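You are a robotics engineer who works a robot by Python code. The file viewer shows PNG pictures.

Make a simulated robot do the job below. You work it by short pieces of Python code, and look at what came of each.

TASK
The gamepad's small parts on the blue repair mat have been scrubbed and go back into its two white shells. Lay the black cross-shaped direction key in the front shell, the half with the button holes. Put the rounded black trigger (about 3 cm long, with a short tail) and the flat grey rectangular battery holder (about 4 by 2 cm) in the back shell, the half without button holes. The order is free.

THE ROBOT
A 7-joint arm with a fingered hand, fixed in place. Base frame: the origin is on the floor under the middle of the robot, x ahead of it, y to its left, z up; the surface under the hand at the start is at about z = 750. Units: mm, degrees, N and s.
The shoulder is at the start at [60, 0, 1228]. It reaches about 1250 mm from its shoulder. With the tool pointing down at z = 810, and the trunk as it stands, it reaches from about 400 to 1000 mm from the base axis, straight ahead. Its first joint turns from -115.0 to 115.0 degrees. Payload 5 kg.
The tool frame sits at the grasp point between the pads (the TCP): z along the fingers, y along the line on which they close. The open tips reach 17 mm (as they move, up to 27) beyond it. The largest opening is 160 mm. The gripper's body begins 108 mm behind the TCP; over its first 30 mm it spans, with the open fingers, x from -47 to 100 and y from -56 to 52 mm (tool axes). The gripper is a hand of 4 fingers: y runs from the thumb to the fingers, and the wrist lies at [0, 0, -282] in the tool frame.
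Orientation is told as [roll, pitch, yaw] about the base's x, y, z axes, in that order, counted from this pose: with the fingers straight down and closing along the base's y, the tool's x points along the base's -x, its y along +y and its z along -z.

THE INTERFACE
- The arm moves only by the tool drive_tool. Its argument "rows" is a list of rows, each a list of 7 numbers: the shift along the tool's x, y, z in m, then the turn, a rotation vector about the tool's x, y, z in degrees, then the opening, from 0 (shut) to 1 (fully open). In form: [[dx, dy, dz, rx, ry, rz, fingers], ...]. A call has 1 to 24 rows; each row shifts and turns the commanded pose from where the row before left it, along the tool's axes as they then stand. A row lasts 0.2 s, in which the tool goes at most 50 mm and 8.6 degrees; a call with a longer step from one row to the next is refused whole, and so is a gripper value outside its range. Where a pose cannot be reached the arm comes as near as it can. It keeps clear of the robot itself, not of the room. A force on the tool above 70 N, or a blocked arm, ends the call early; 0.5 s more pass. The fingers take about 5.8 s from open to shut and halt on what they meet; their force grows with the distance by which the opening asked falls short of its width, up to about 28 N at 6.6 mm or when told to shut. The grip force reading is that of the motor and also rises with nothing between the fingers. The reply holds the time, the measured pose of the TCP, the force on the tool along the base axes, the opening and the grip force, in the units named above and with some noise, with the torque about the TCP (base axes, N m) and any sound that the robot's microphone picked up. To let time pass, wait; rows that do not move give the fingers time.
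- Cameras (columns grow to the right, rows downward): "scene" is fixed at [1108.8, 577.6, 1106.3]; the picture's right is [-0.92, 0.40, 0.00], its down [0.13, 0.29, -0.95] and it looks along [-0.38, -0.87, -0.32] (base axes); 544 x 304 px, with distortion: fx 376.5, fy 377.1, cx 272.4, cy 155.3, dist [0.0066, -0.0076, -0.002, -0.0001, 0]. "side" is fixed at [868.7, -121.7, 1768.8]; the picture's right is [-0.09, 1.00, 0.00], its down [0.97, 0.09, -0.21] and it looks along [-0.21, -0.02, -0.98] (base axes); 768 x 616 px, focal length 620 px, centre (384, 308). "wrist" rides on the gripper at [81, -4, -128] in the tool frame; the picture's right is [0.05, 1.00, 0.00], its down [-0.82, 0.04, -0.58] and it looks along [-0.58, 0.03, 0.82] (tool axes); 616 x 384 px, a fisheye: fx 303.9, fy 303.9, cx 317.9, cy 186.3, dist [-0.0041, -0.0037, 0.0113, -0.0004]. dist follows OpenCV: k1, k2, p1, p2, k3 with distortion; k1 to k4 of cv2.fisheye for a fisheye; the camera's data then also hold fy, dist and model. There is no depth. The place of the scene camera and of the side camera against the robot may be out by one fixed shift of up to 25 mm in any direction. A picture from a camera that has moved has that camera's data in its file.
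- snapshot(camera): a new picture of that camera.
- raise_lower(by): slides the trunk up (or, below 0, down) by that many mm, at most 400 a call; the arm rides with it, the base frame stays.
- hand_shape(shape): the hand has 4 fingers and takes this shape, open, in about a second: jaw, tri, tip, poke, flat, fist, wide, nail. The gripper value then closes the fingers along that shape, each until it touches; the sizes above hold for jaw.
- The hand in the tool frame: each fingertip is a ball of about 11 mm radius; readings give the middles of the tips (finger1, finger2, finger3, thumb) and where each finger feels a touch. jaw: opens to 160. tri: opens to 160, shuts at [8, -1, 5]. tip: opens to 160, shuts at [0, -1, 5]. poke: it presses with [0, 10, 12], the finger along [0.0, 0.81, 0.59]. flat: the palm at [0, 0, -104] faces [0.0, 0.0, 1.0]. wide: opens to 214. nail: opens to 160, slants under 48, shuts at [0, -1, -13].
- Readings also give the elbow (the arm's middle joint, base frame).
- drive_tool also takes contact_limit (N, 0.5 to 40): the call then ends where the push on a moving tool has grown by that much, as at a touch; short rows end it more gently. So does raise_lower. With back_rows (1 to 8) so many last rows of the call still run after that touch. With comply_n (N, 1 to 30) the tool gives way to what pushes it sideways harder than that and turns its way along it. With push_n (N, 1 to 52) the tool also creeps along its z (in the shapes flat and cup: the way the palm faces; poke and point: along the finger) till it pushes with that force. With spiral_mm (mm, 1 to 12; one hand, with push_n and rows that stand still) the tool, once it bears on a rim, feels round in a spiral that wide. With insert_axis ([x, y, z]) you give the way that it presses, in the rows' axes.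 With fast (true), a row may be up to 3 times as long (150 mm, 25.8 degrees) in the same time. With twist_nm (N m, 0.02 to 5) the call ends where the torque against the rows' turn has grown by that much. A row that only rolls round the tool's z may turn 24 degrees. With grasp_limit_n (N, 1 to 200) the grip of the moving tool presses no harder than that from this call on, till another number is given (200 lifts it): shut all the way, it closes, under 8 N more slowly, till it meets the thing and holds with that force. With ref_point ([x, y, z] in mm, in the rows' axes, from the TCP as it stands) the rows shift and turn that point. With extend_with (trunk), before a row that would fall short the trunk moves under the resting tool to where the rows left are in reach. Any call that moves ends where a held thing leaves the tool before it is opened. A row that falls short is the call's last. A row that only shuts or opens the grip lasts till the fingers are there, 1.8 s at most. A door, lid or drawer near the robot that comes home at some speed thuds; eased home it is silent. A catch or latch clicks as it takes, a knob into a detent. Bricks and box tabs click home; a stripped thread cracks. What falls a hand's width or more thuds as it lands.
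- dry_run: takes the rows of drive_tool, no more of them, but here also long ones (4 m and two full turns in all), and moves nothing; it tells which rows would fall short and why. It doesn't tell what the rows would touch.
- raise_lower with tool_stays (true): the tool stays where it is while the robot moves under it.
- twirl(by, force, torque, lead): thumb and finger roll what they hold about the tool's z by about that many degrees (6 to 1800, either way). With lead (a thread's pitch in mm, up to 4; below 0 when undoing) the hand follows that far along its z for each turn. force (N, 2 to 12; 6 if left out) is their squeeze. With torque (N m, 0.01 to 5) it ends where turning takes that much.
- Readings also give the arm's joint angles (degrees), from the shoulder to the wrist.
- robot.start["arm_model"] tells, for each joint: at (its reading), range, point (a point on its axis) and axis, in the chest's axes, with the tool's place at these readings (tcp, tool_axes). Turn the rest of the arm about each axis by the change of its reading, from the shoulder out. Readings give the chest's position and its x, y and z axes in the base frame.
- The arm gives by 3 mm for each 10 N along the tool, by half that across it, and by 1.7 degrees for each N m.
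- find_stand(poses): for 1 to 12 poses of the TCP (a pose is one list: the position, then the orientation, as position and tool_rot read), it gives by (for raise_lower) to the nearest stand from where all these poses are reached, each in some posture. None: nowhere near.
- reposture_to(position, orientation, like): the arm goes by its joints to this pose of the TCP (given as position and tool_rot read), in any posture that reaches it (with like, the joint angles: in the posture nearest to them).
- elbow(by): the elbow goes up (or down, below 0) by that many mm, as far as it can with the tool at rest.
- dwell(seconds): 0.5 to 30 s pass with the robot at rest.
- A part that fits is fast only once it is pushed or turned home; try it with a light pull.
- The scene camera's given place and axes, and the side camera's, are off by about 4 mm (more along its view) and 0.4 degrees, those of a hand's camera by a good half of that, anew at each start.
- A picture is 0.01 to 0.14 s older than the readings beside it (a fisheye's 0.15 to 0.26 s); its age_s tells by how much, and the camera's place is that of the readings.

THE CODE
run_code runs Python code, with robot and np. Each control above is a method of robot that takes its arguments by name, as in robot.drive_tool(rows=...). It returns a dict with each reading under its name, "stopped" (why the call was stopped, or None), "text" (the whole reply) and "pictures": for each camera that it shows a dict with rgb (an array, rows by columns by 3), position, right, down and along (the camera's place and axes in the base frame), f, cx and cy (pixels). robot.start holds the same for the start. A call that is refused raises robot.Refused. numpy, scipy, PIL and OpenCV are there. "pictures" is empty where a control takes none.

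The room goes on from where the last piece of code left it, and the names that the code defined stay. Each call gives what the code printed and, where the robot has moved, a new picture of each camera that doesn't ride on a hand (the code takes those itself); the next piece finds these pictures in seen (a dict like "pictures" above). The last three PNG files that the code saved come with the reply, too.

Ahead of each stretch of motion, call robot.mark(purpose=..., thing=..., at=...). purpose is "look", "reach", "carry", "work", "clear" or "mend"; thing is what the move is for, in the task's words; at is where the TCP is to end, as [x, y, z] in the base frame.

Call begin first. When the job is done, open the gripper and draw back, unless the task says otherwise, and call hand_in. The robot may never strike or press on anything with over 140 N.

Request:
begin()

```text
The code runs in /workdir/runs/start0.
time_s: 0.0
position: [445.4, -412.4, 1047.8]
tool_rot: [0.0, 0.0, 0.0]
ft_force: [0.1, 0.9, 0.3]
ft_torque: [0.0, 0.01, -0.04]
opening: 159.8
grip_force: 0.1
shape: jaw
fingertips: [[30.0, 90.0, 7.1], [0.1, 90.3, 6.6], [-30.0, 90.7, 7.6], [0.3, -92.5, 4.3]]
joint angles: [68.2, 26.5, 25.7, 117.5, -17.7, 39.7, -121.1]
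elbow: [173.6, -230.7, 1657.1]
trunk travel left (down, up): [-583.0, 407.0]
chest position: [-0.1, 0.7, 1227.1]
chest axes: [[1.0, 0.0002, 0.0], [-0.0002, 1.0, 0.0001], [0.0, -0.0001, 1.0]]
at 0 s; pictures: scene, side
```

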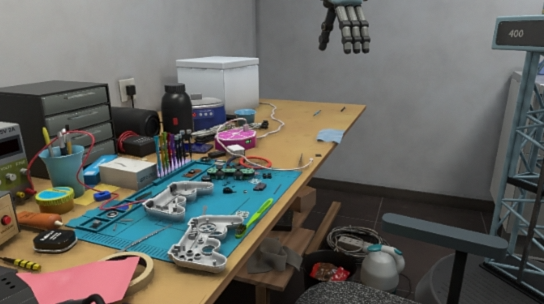

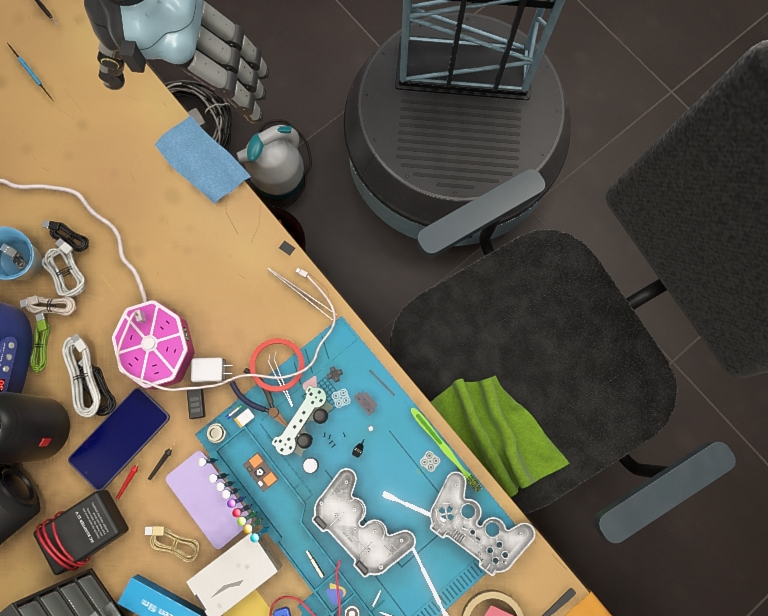

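```python
from PIL import Image
import cv2
print(robot.start.keys())
print(robot.start['arm_model'])
P=robot.start['pictures']
for k,v in P.items(): print(k,{a:b for a,b in v.items() if a!='rgb'})
def crop(rgb,box,s,name):
    im=Image.fromarray(np.asarray(rgb).astype(np.uint8)).crop(box); im=im.resize((im.width*s,im.height*s),Image.BICUBIC); im.save(name)
def avg(cam,n=6):
    a=[]
    for i in range(n):
        r=robot.snapshot(camera=cam); p=r['pictures'][cam]; a.append(np.asarray(p['rgb'],float))
    p=dict(p); p['rgb']=np.mean(a,0).round().astype(np.uint8); return p
S0=avg('side'); C0=avg('scene'); W0=avg('wrist',1)
crop(S0['rgb'],(260,330,460,500),6,'a.png')
crop(C0['rgb'],(130,140,330,290),6,'b.png')
Image.fromarray(W0['rgb']).save('c.png')
```

```text
dict_keys(['stopped', 'text', 'time_s', 'position', 'tool_rot', 'ft_force', 'ft_torque', 'opening', 'grip_force', 'shape', 'fingertips', 'joint angles', 'elbow', 'trunk travel left (down, up)', 'chest position', 'chest axes', 'pictures', 'arm_model'])
{'at': [68.19, 26.53, 25.71, 117.46, -17.69, 39.67, -121.11], 'range': [[-112.0, 112.0], [-18.0, 155.0], [-147.0, 147.0], [2.0, 147.0], [-164.0, 164.0], [-115.0, 115.0], [-172.0, 172.0]], 'point': [[59.9, 0.1, -99.9], [59.9, 0.1, 0.1], [84.8, -62.0, 134.1], [173.1, -232.2, 429.3], [274.1, -308.5, 342.1], [445.3, -411.8, 100.9], [445.3, -411.8, 30.9]], 'axis': [[0.0, -0.0001, -1.0], [0.9284, 0.3715, 0.0], [0.1659, -0.4147, 0.8947], [0.6923, 0.6951, 0.1937], [0.5466, -0.3298, -0.7697], [0.5165, 0.8563, -0.0002], [0.0, -0.0003, -1.0]], 'slides': [False, False, False, False, False, False, False], 'tcp': [445.3, -411.9, -180.8], 'tool_axes': [[-1.0, -0.0003, 0.0], [-0.0003, 1.0, -0.0003], [0.0, -0.0003, -1.0]]}
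scene {'position': array([1108.8,  577.6, 1106.3]), 'right': array([-0.9179,  0.3968,  0.    ]), 'down': array([ 0.1252,  0.2897, -0.9489]), 'along': array([-0.3765, -0.871 , -0.3156]), 'f': 376.5, 'cx': 272.4, 'cy': 155.3, 'fy': 377.1, 'dist': array([ 0.0066, -0.0076, -0.002 , -0.0001,  0.    ]), 'model': 'radial', 'age_s': 0.095}
wrist {'position': array([ 365.6, -416.5, 1175.7]), 'right': array([-5.180e-02,  9.986e-01, -3.000e-04]), 'down': array([0.8152, 0.0426, 0.5775]), 'along': array([ 0.5767,  0.0297, -0.8163]), 'f': 303.9, 'cx': 317.9, 'cy': 186.3, 'fy': 303.9, 'dist': array([-0.0041, -0.0037,  0.0113, -0.0004]), 'model': 'fisheye', 'age_s': 0.213}
side {'position': array([ 868.7, -121.7, 1768.8]), 'right': array([-0.0933,  0.9956,  0.    ]), 'down': array([ 0.9743,  0.0913, -0.2061]), 'along': array([-0.2052, -0.0192, -0.9785]), 'f': 620.1, 'cx': 384.0, 'cy': 308.0, 'age_s': 0.093}
at 0 s; pictures: a.png, b.png, c.png
```

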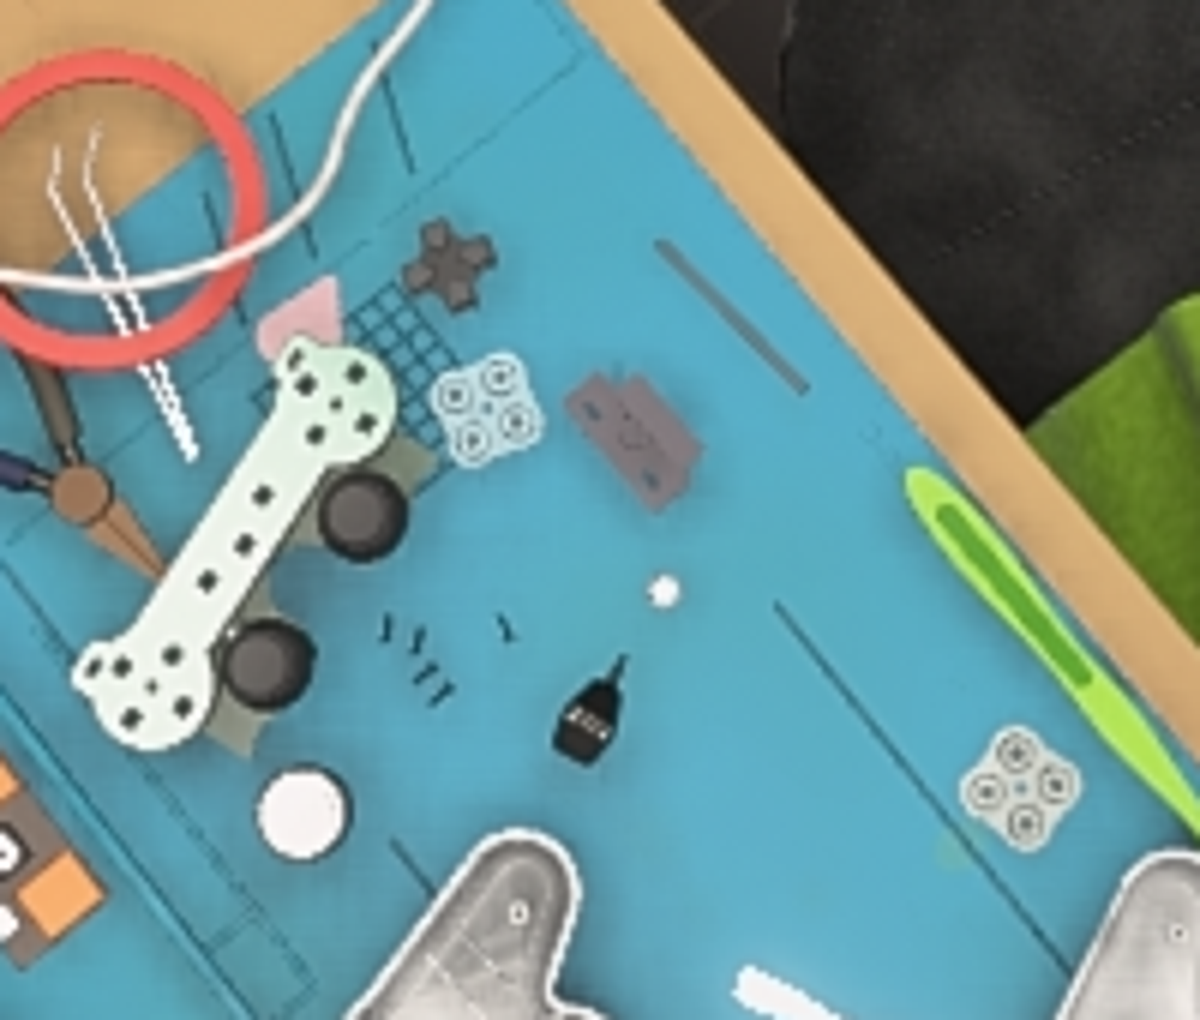

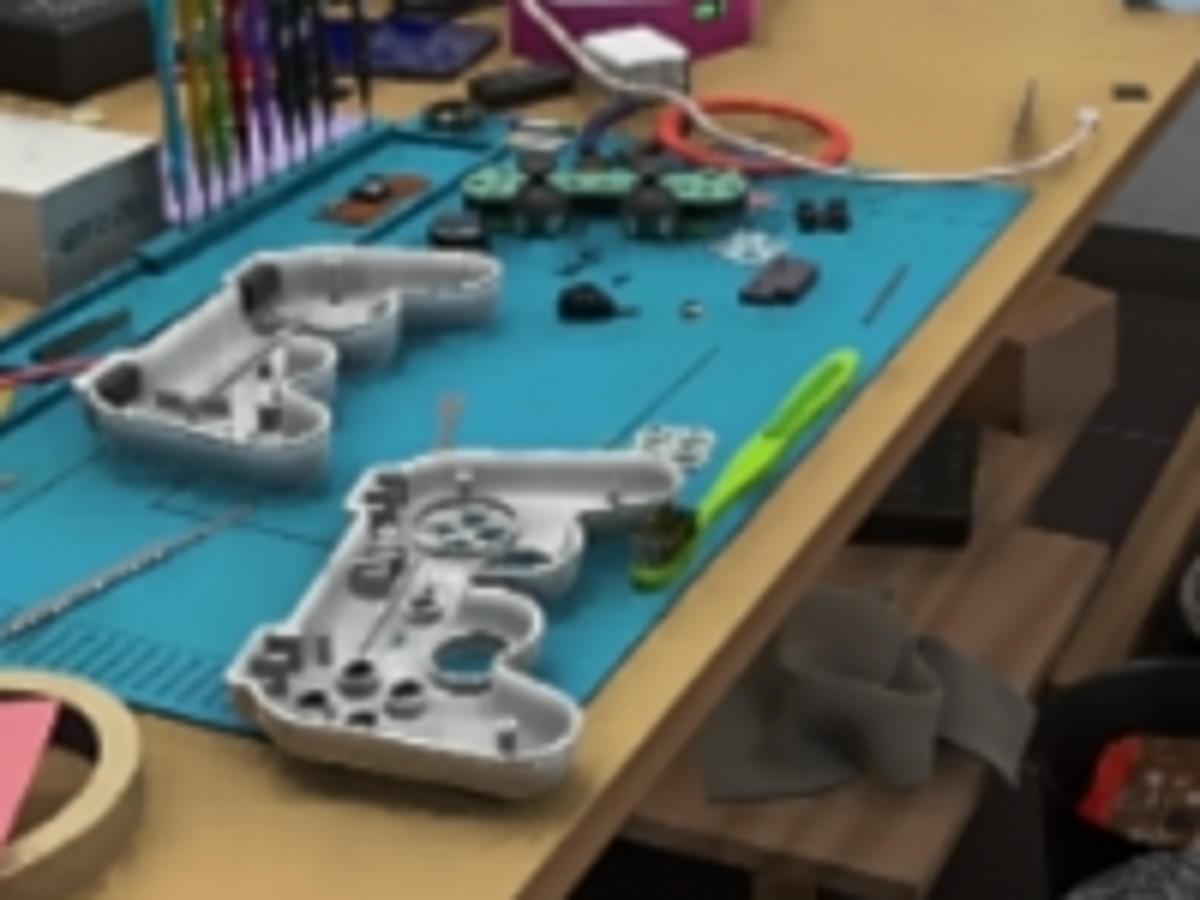

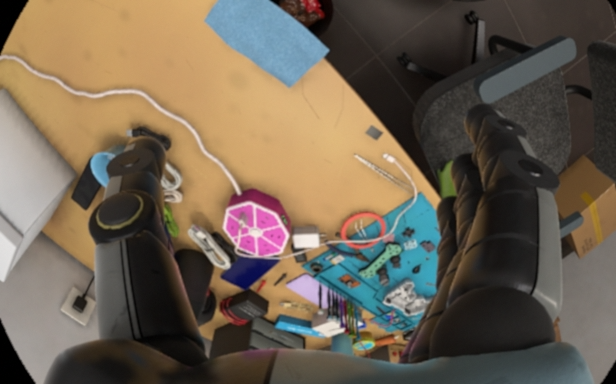

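```python
from scipy.spatial.transform import Rotation as Rot
def ray(p,u,v):
    K=np.array([[p['f'],0,p['cx']],[0,p.get('fy',p['f']),p['cy']],[0,0,1.]])
    pt=np.array([[[u,v]]],float)
    if p.get('model')=='fisheye': x,y=cv2.fisheye.undistortPoints(pt,K,np.array(p['dist'],float))[0,0]
    elif 'dist' in p: x,y=cv2.undistortPoints(pt,K,np.array(p['dist'],float))[0,0]
    else: x,y=(u-p['cx'])/p['f'],(v-p['cy'])/p['f']
    d=x*np.array(p['right'])+y*np.array(p['down'])+np.array(p['along'])
    return np.array(p['position'],float),d/np.linalg.norm(d)
def onz(p,u,v,z):
    o,d=ray(p,u,v); return o+d*(z-o[2])/d[2]
def proj(p,X):
    X=np.atleast_2d(np.array(X,float))-p['position']
    c=np.stack([X@p['right'],X@p['down'],X@p['along']],1)
    K=np.array([[p['f'],0,p['cx']],[0,p.get('fy',p['f']),p['cy']],[0,0,1.]])
    if p.get('model')=='fisheye': return cv2.fisheye.projectPoints(c[None],np.zeros(3),np.zeros(3),K,np.array(p['dist'],float))[0][0]
    return cv2.projectPoints(c,np.zeros(3),np.zeros(3),K,np.array(p.get('dist',[0,0,0,0,0]),float))[0][:,0]
def tri(*rs):
    A=np.zeros((3,3));b=np.zeros(3)
    for o,d in rs:
        M=np.eye(3)-np.outer(d,d);A+=M;b+=M@o
    X=np.linalg.solve(A,b)
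    return X,[np.linalg.norm(np.cross(X-o,d)) for o,d in rs]
np.set_printoptions(precision=1,suppress=True)
sa=lambda x,y:(260+x/6-.5,330+y/6-.5)
sb=lambda x,y:(130+x/6-.5,140+y/6-.5)
for n,a,b in [('key',(450,265),(823,212)),('holder',(635,438),(780,275)),('trig',(588,722),(587,300)),('btn',(663,590),(692,308)),('pad',(1020,788),(675,445)),('pad2',(487,408),(750,246)),('brushend',(915,472),(850,355))]:
    print(n,tri(ray(S0,*sa(*a)),ray(C0,*sb(*b))),onz(S0,*sa(*a),755))
crop(S0['rgb'],(300,450,550,600),5,'a.png')
crop(W0['rgb'],(290,170,450,340),6,'b.png')
```

```text
key (array([ 778.3, -211.9,  771.8]), [np.float64(4.1142233424980255), np.float64(4.114223342498247)]) [ 772.8 -211.9  755. ]
holder (array([ 818.9, -157.8,  771.9]), [np.float64(3.637542213568841), np.float64(3.6375422135690743)]) [ 814.6 -157.1  755. ]
trig (array([ 893.2, -162.5,  772.5]), [np.float64(3.6872962710150405), np.float64(3.6872962710149384)]) [ 890.1 -162.1  755. ]
btn (array([ 857.9, -146.5,  769.7]), [np.float64(3.9004553522548355), np.float64(3.9004553522548666)]) [ 854.  -145.6  755. ]
pad (array([899. , -48.5, 768.3]), [np.float64(3.178502704298433), np.float64(3.1785027042984413)]) [896.4 -46.5 755. ]
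pad2 (array([ 815.1, -198.2,  768. ]), [np.float64(4.260348795756101), np.float64(4.260348795756072)]) [ 810.3 -197.7  755. ]
brushend (array([821.3, -83.3, 771.1]), [np.float64(4.225837386173688), np.float64(4.225837386173651)]) [816.6 -81.1 755. ]
at 0 s; pictures: a.png, b.png
```

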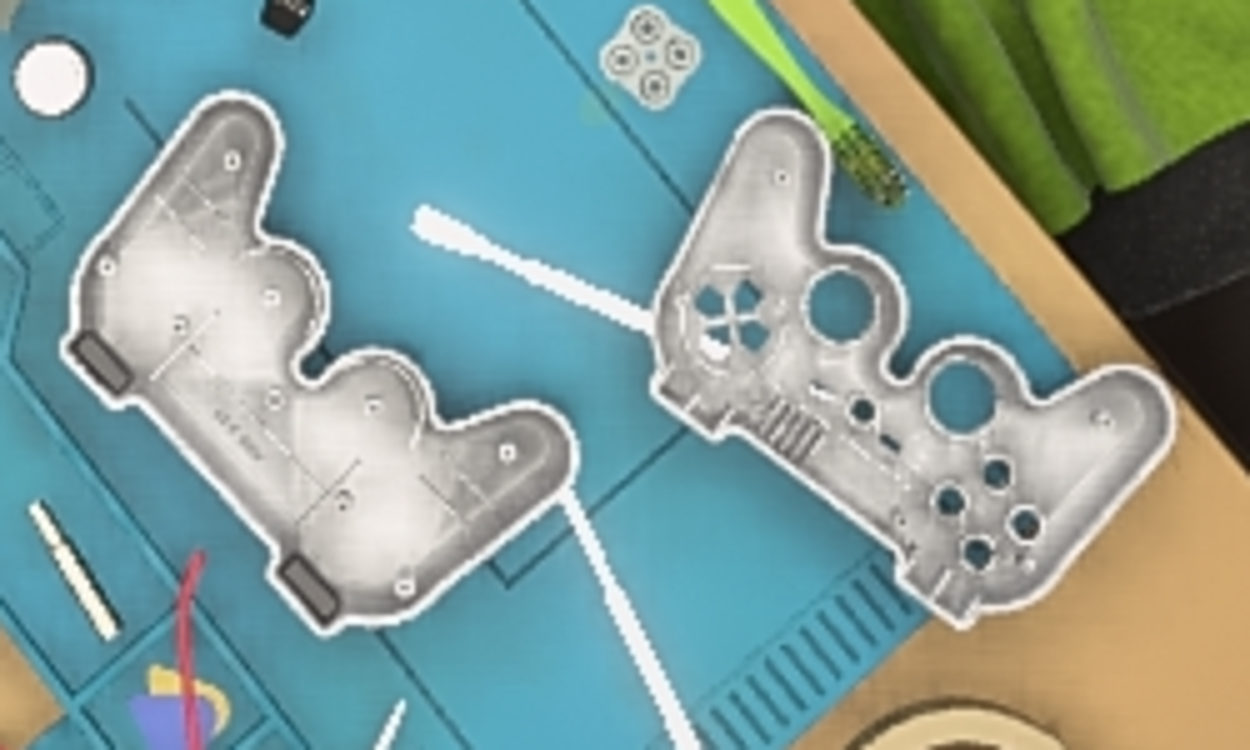

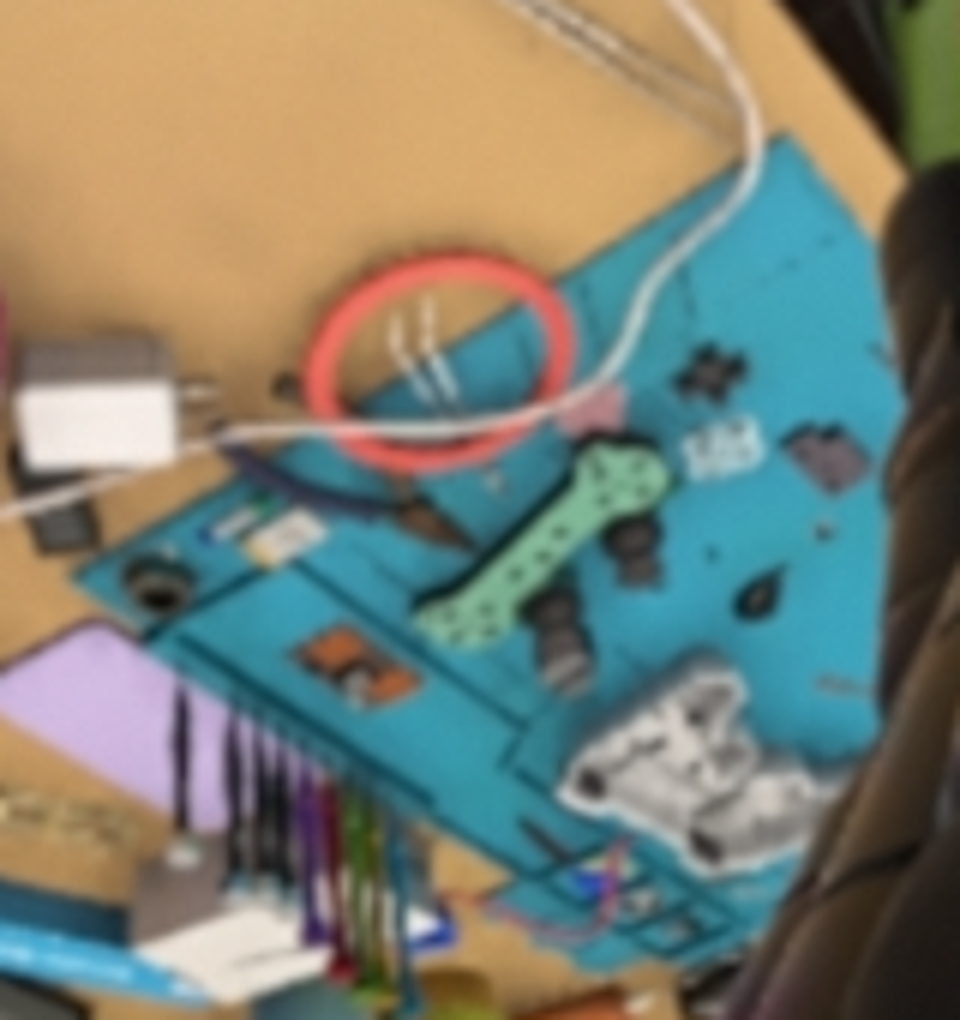

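```python
sw=lambda x,y:(290+x/6-.5,170+y/6-.5)
for n,a,b,w in [('key',(450,265),(823,212),(711,372)),('holder',(635,438),(780,275),(826,456)),('trig',(588,722),(587,300),(757,597)),('btn',(663,590),(692,308),(825,530)),('pad2',(487,408),(750,246),(723,447))]:
    X,_=tri(ray(S0,*sa(*a)),ray(C0,*sb(*b)))
    print(n,X,onz(W0,*sw(*w),X[2]-13),onz(W0,*sw(*w),X[2]-13)-X, tri(ray(S0,*sa(*a)),ray(W0,*sw(*w))))
print('matcorner',tri(ray(S0,341,316),ray(C0,*sb(1030,190))),onz(W0,*sw(785,133),752))
print('chip',tri(ray(S0,287,247),ray(C0,*sb(1130,92))),onz(W0,374,132,751))
s5=lambda x,y:(300+x/5-.5,450+y/5-.5)
for n,a in [('dpadhole',(730,318)),('back L',(170,290)),('backR',(380,500)),('backmid',(250,420)),('frontmid',(860,430))]:
    print(n,onz(S0,*s5(*a),772))
print(robot.find_stand(poses=[[780,-210,760,0,0,0],[990,-170,770,0,0,0],[1040,-110,770,0,0,0],[990,-20,770,0,0,0]])['text'])
```

```text
key [ 778.3 -211.9  771.8] [ 759.3 -219.4  758.8] [-19.   -7.5 -13. ] (array([ 772. , -212.9,  745.3]), [np.float64(0.1183999210269866), np.float64(0.11839992102691911)])
holder [ 818.9 -157.8  771.9] [ 799.3 -165.8  758.9] [-19.6  -8.1 -13. ] (array([ 814. , -157.4,  744.8]), [np.float64(0.07397918989451126), np.float64(0.07397918989452022)])
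trig [ 893.2 -162.5  772.5] [ 875.5 -170.2  759.5] [-17.8  -7.8 -13. ] (array([ 890.4, -162.7,  747.2]), [np.float64(0.305772841782333), np.float64(0.30577284178229025)])
btn [ 857.9 -146.5  769.7] [ 841.  -152.4  756.7] [-16.8  -5.9 -13. ] (array([ 853.7, -145.7,  745.6]), [np.float64(0.22272283913406374), np.float64(0.22272283913390534)])
pad2 [ 815.1 -198.2  768. ] [ 798.5 -203.9  755. ] [-16.6  -5.8 -13. ] (array([ 809.7, -198.5,  744.2]), [np.float64(0.04156565808579938), np.float64(0.04156565808573873)])
matcorner (array([ 682.8, -212.4,  767. ]), [np.float64(4.537780908983737), np.float64(4.537780908983652)]) [ 667.2 -216.3  752. ]
chip (array([ 573.5, -316.6,  764.9]), [np.float64(5.286311859901894), np.float64(5.286311859901972)]) [ 558.1 -319.5  751. ]
dpadhole [971.4 -17.2 772. ]
back L [ 979.2 -189.3  772. ]
backR [1034.  -119.1  772. ]
backmid [1014.7 -160.9  772. ]
frontmid [1000.2   24.7  772. ]
by: None
at 0 s; pictures: scene, side
```

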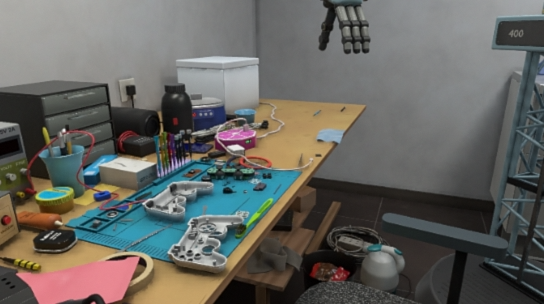

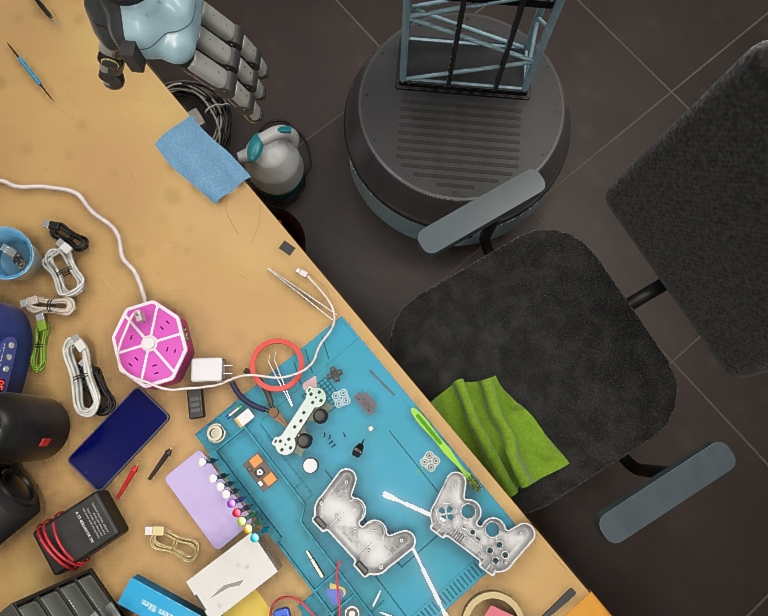

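```python
R0=np.diag([-1.,1,-1])
def Rof(rpy): return Rot.from_euler('xyz',rpy,degrees=True).as_matrix()@R0
def rpyof(R): return Rot.from_matrix(R@R0.T).as_euler('xyz',degrees=True)
st=dict(robot.start)
def show(r,keys=('time_s','position','tool_rot','ft_force','opening','grip_force','fingertips','joint angles','stopped')):
    print({k:r.get(k) for k in keys})
def longrows(poses,g=1,p=None,R=None):
    p=np.array(st['position'] if p is None else p,float);R=Rof(st['tool_rot']) if R is None else R;rows=[]
    for q in poses:
        p2=np.array(q[:3],float);R2=Rof(q[3:6])
        rows.append([*(R.T@(p2-p)/1000),*Rot.from_matrix(R.T@R2).as_rotvec(degrees=True),g]);p,R=p2,R2
    return [[float(x) for x in r] for r in rows]
for poses in ([[765,-215,850,0,0,24],[765,-215,755,0,0,24],[765,-215,830,0,0,24],[960,-22,830,0,0,0],[960,-22,765,0,0,0]],
              [[880,-168,830,0,0,-24],[880,-168,755,0,0,-24],[880,-168,830,0,0,-24],[968,-194,830,0,0,-24],[968,-194,765,0,0,-24],[1022,-124,830,0,0,-24],[1022,-124,765,0,0,-24],[1022,-124,765,0,-10,-24]]):
    print(robot.dry_run(rows=longrows(poses))['text'])
for q in ([960,-22,765,0,0,0],[968,-194,765,0,0,-24],[1003,-166,765,0,0,-24],[1022,-124,765,0,0,-24]):
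    print(q,robot.find_stand(poses=[q])['text'])
```

```text
every row is in reach
fingertips at the last pose, as now bent (base frame): [[930.0, 68.0, 757.0], [960.0, 68.0, 757.0], [990.0, 68.0, 757.0], [960.0, -114.0, 760.0]]
would fall short: row 6, 7 (row 6: the arm is stretched; short by 33.0 mm and 0.0 degrees; another posture of the arm reaches the last pose; with extend_with the robot looks for a place from which the rows are in reach)
fingertips at the last pose, as now bent (base frame): [[1033.0, -30.0, 752.0], [1060.0, -42.0, 757.0], [1087.0, -54.0, 762.0], [985.0, -208.0, 760.0]]
[960, -22, 765, 0, 0, 0] by: -100.0
[968, -194, 765, 0, 0, -24] by: None
[1003, -166, 765, 0, 0, -24] by: None
[1022, -124, 765, 0, 0, -24] by: None
at 0 s; pictures: scene, side
```

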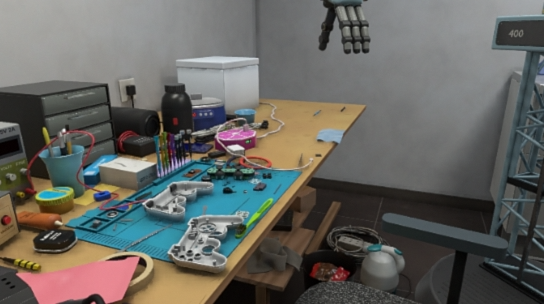

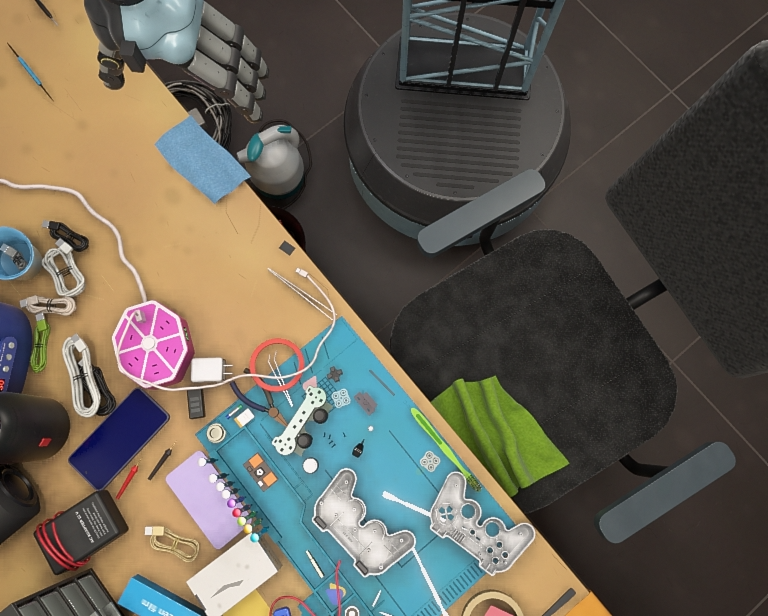

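```python
robot.mark(purpose="reach",thing="black cross-shaped direction key",at=[765,-216,760])
st=robot.hand_shape(shape="nail"); print(st['text'])
W=avg('wrist',1); crop(W['rgb'],(0,0,616,384),2,'a.png')
C=avg('scene',3); crop(C['rgb'],(290,0,410,80),8,'b.png')
S=avg('side',3); crop(S['rgb'],(60,0,340,160),4,'c.png')
```

```text
time_s: 0.9
position: [445.3, -412.5, 1047.8]
tool_rot: [0.0, 0.0, 0.0]
ft_force: [-0.3, 0.2, 0.2]
ft_torque: [-0.02, -0.02, 0.04]
opening: 159.8
grip_force: 0.2
shape: nail
fingertips: [[29.8, 124.2, -14.6], [0.1, 90.3, 6.6], [-29.3, 123.9, -14.1], [-0.8, -92.4, 3.3]]
joint angles: [68.2, 26.5, 25.7, 117.5, -17.7, 39.7, -121.1]
elbow: [173.6, -230.7, 1657.1]
trunk travel left (down, up): [-583.0, 407.0]
chest position: [-0.1, 0.7, 1227.1]
chest axes: [[1.0, -0.0001, 0.0], [0.0001, 1.0, 0.0001], [0.0, -0.0001, 1.0]]
at 1 s; pictures: scene, side, a.png, b.png, c.png
```

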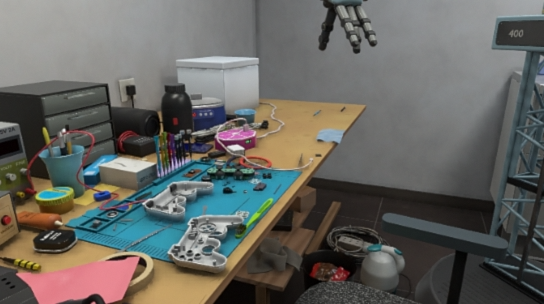

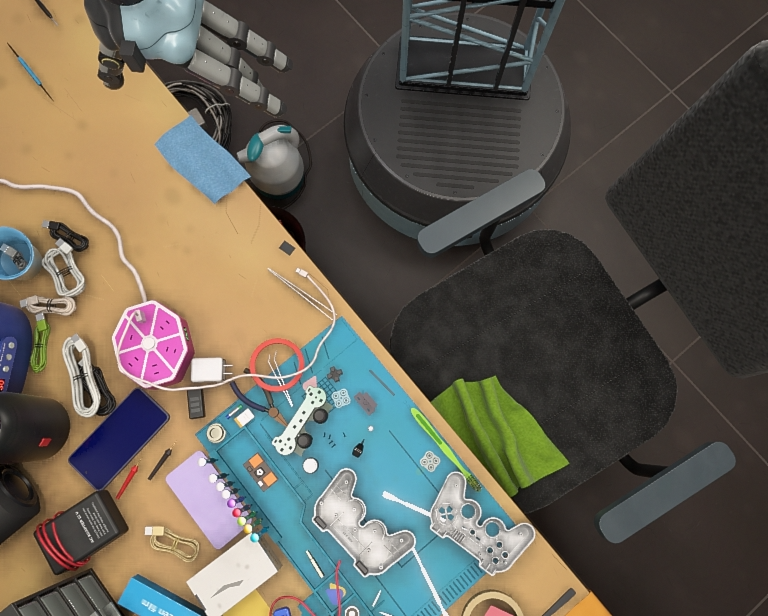

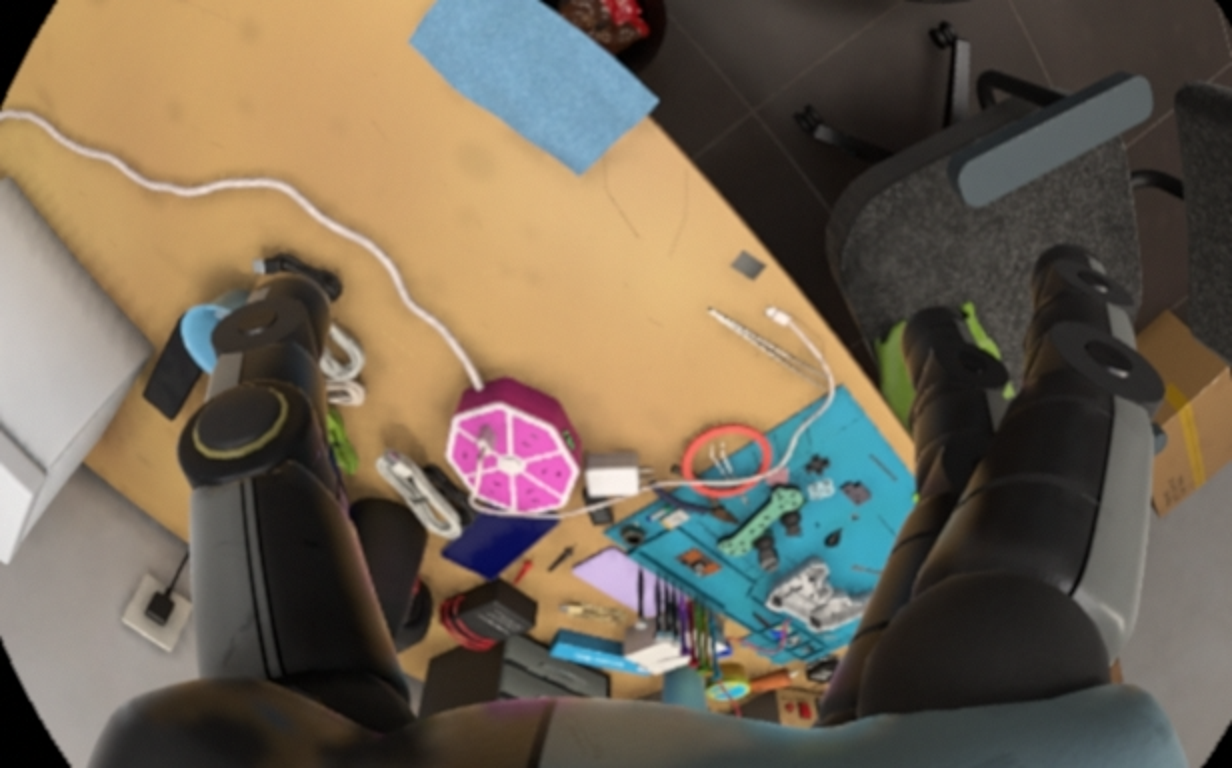

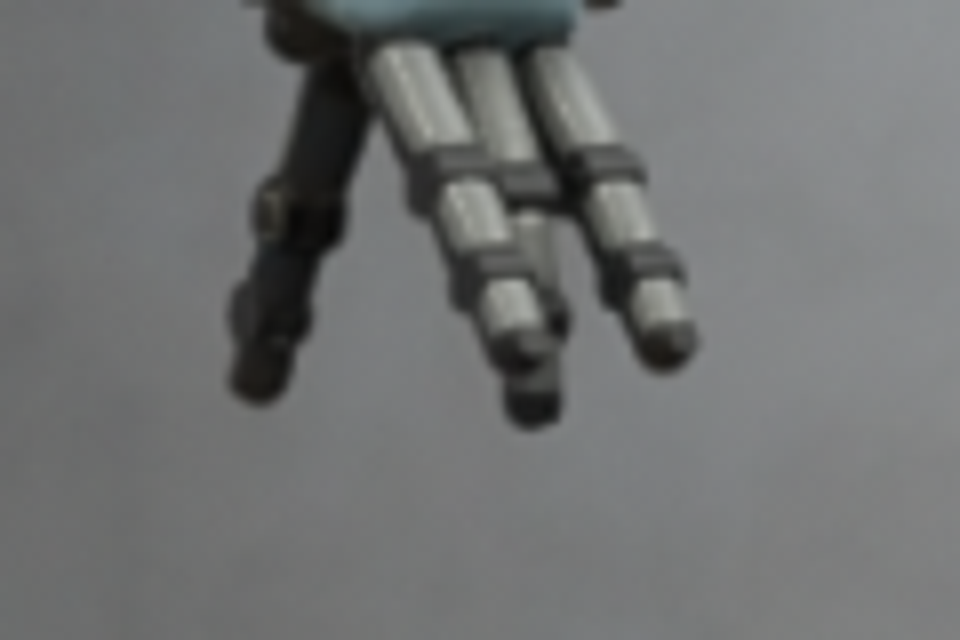

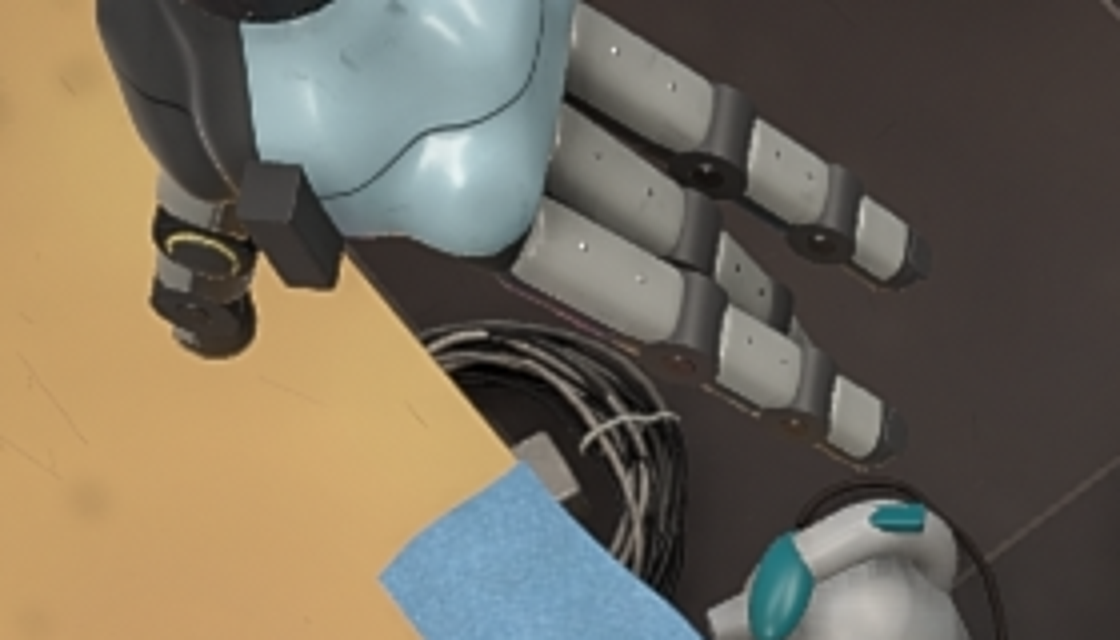

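```python
from scipy.spatial.transform import Slerp
def rows_from(poses,gs,p=None,R=None):
    p=np.array(st['position'] if p is None else p,float);R=Rof(st['tool_rot']) if R is None else R;rows=[]
    for (p2,R2),g in zip(poses,gs):
        rows.append([float(x) for x in [*(R.T@(p2-p)/1000),*Rot.from_matrix(R.T@R2).as_rotvec(degrees=True),g]]);p,R=np.array(p2),R2
    return rows
def bez(ctrl,t):
    c=[np.array(x,float) for x in ctrl]
    while len(c)>1: c=[a*(1-t)+b*t for a,b in zip(c[:-1],c[1:])]
    return c[0]
def path(ctrl,R2,n,p=None,R=None,rs=(0,1)):
    p=np.array(st['position'] if p is None else p,float);R=Rof(st['tool_rot']) if R is None else R
    T=np.linspace(0,1,400);Q=np.array([bez([p]+list(ctrl),t) for t in T]);L=np.r_[0,np.cumsum(np.linalg.norm(np.diff(Q,axis=0),axis=1))]
    sl=Slerp([0,1],Rot.from_matrix([R,R2]));out=[]
    for i in range(1,n+1):
        u=i/n;s=0.8*(3*u*u-2*u**3)+0.2*u
        out.append((np.array([np.interp(s*L[-1],L,Q[:,k]) for k in range(3)]),sl(float(np.clip((s-rs[0])/(rs[1]-rs[0]),0,1))).as_matrix()))
    return out
def go(poses,g,**kw):
    global st
    gs=g if hasattr(g,'__len__') else [g]*len(poses)
    st=robot.drive_tool(rows=rows_from(poses,gs),**kw); print(st['text']); return st
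go(path([[660,-280,1010],[758,-219,850]],Rof([0,0,24]),20),38/160)
W1=avg('wrist',4); crop(W1['rgb'],(0,0,616,384),2,'a.png')
C=avg('scene',3); crop(C['rgb'],(190,60,370,210),6,'b.png')
```

```text
time_s: 5.4
position: [756.9, -218.1, 849.0]
tool_rot: [-0.1, 0.1, 24.0]
ft_force: [-0.3, 0.2, -0.4]
ft_torque: [0.0, 0.03, 0.02]
opening: 37.8
grip_force: 0.1
shape: nail
fingertips: [[29.6, 121.7, -12.2], [0.4, 29.1, -11.8], [-30.0, 122.1, -11.5], [0.1, -32.4, -14.1]]
joint angles: [32.9, 57.0, 22.8, 90.7, -31.5, 38.9, -108.5]
elbow: [437.1, -227.9, 1464.8]
joints allow a turn about the tool's z of: [350.0, -80.0]
trunk travel left (down, up): [-583.0, 407.0]
chest position: [-0.1, 0.9, 1227.1]
chest axes: [[1.0, 0.0, -0.0001], [0.0, 1.0, 0.0], [0.0001, 0.0, 1.0]]
at 5 s; pictures: scene, side, a.png, b.png
```

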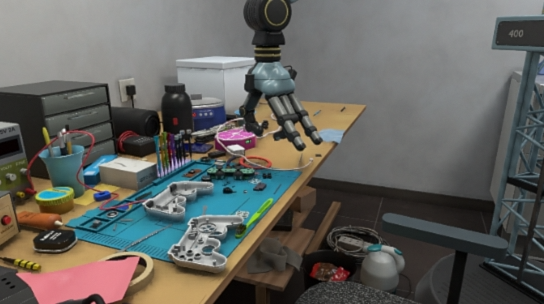

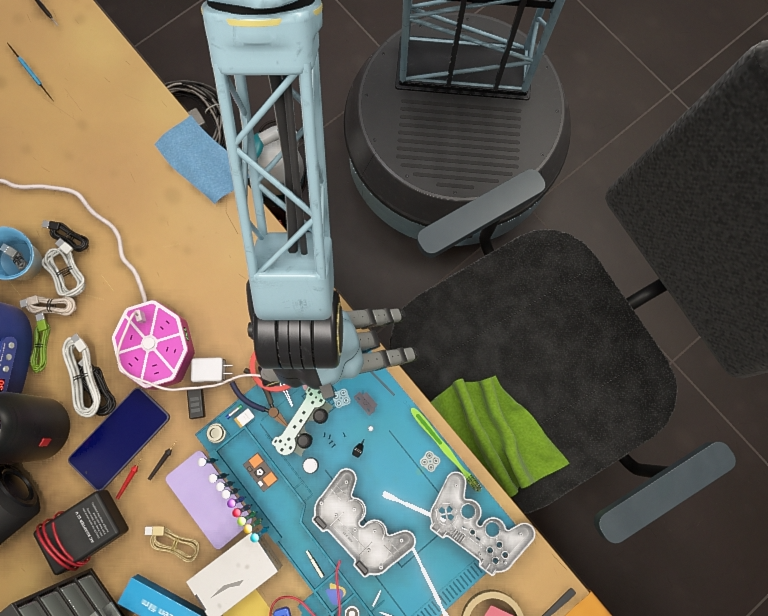

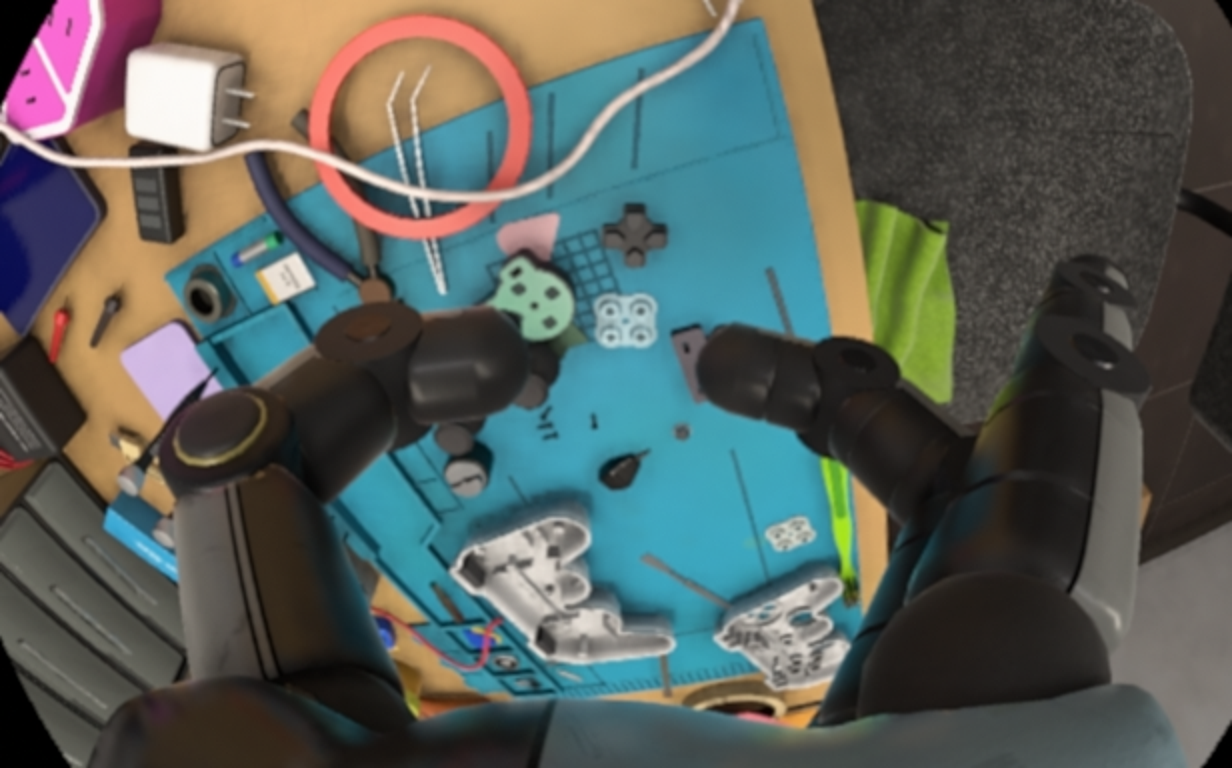

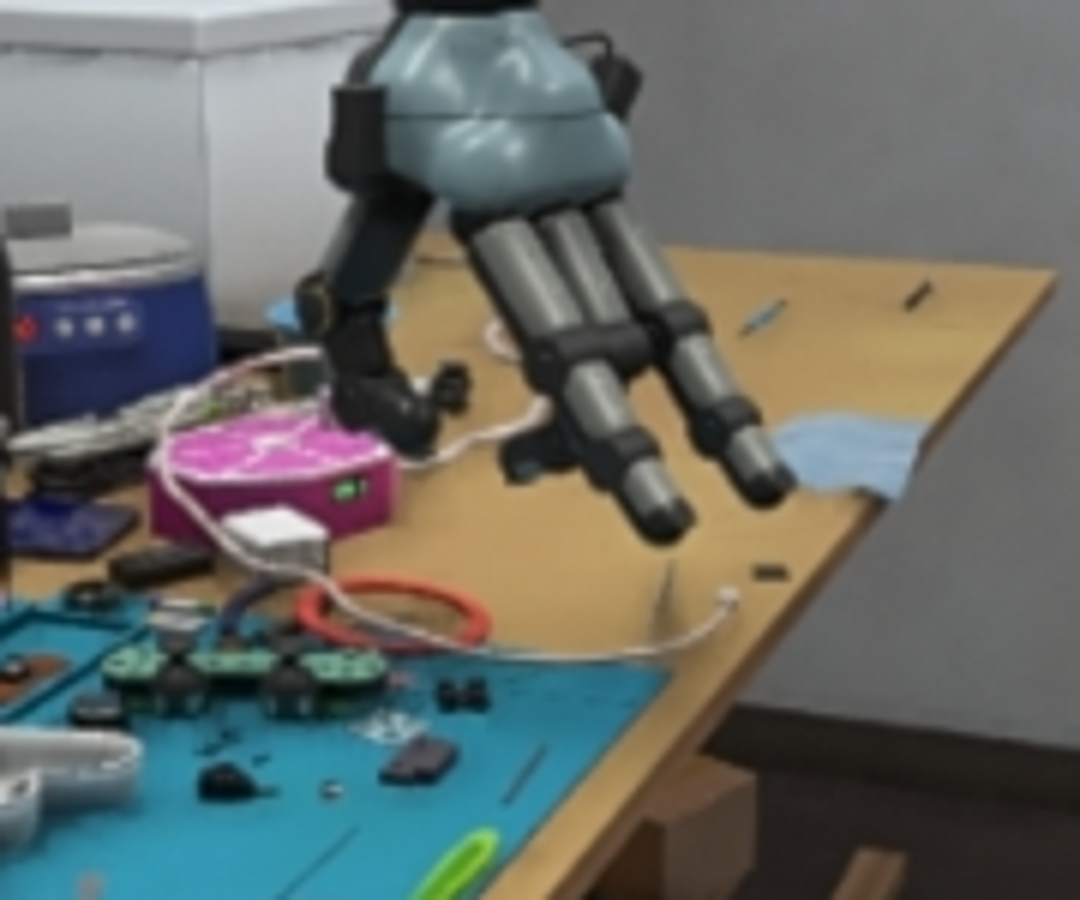

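```python
st1=dict(st)
W1=avg('wrist',10)
crop(W1['rgb'],(230,80,390,260),6,'a.png')
def overlay(p,st,box,s,name,extra=[]):
    im=np.array(Image.fromarray(p['rgb']).crop(box).resize(((box[2]-box[0])*s,(box[3]-box[1])*s),Image.BICUBIC))
    im=(255*(im/255.)**0.7).astype(np.uint8)
    R=Rof(st['tool_rot']);t=np.array(st['position'])
    f=lambda q:(int(round((q[0]+.5-box[0])*s)),int(round((q[1]+.5-box[1])*s)))
    for ft in st['fingertips']:
        X=t+R@np.array(ft);d=X-p['position'];d/=np.linalg.norm(d);a=np.cross(d,[0.1,0.2,1]);a/=np.linalg.norm(a);b=np.cross(d,a)
        for q in proj(p,[X]+[X+11*(np.cos(k)*a+np.sin(k)*b) for k in np.linspace(0,6.28,24)]): cv2.circle(im,f(q),1,(255,255,0),-1)
    for X in extra: cv2.circle(im,f(proj(p,X)[0]),2,(255,0,0),-1)
    Image.fromarray(im).save(name)
overlay(W1,st,(150,130,470,260),4,'b.png')
C1=avg('scene',10); overlay(C1,st,(230,90,330,200),10,'c.png')
```

```text
at 5 s; pictures: a.png, b.png, c.png
```

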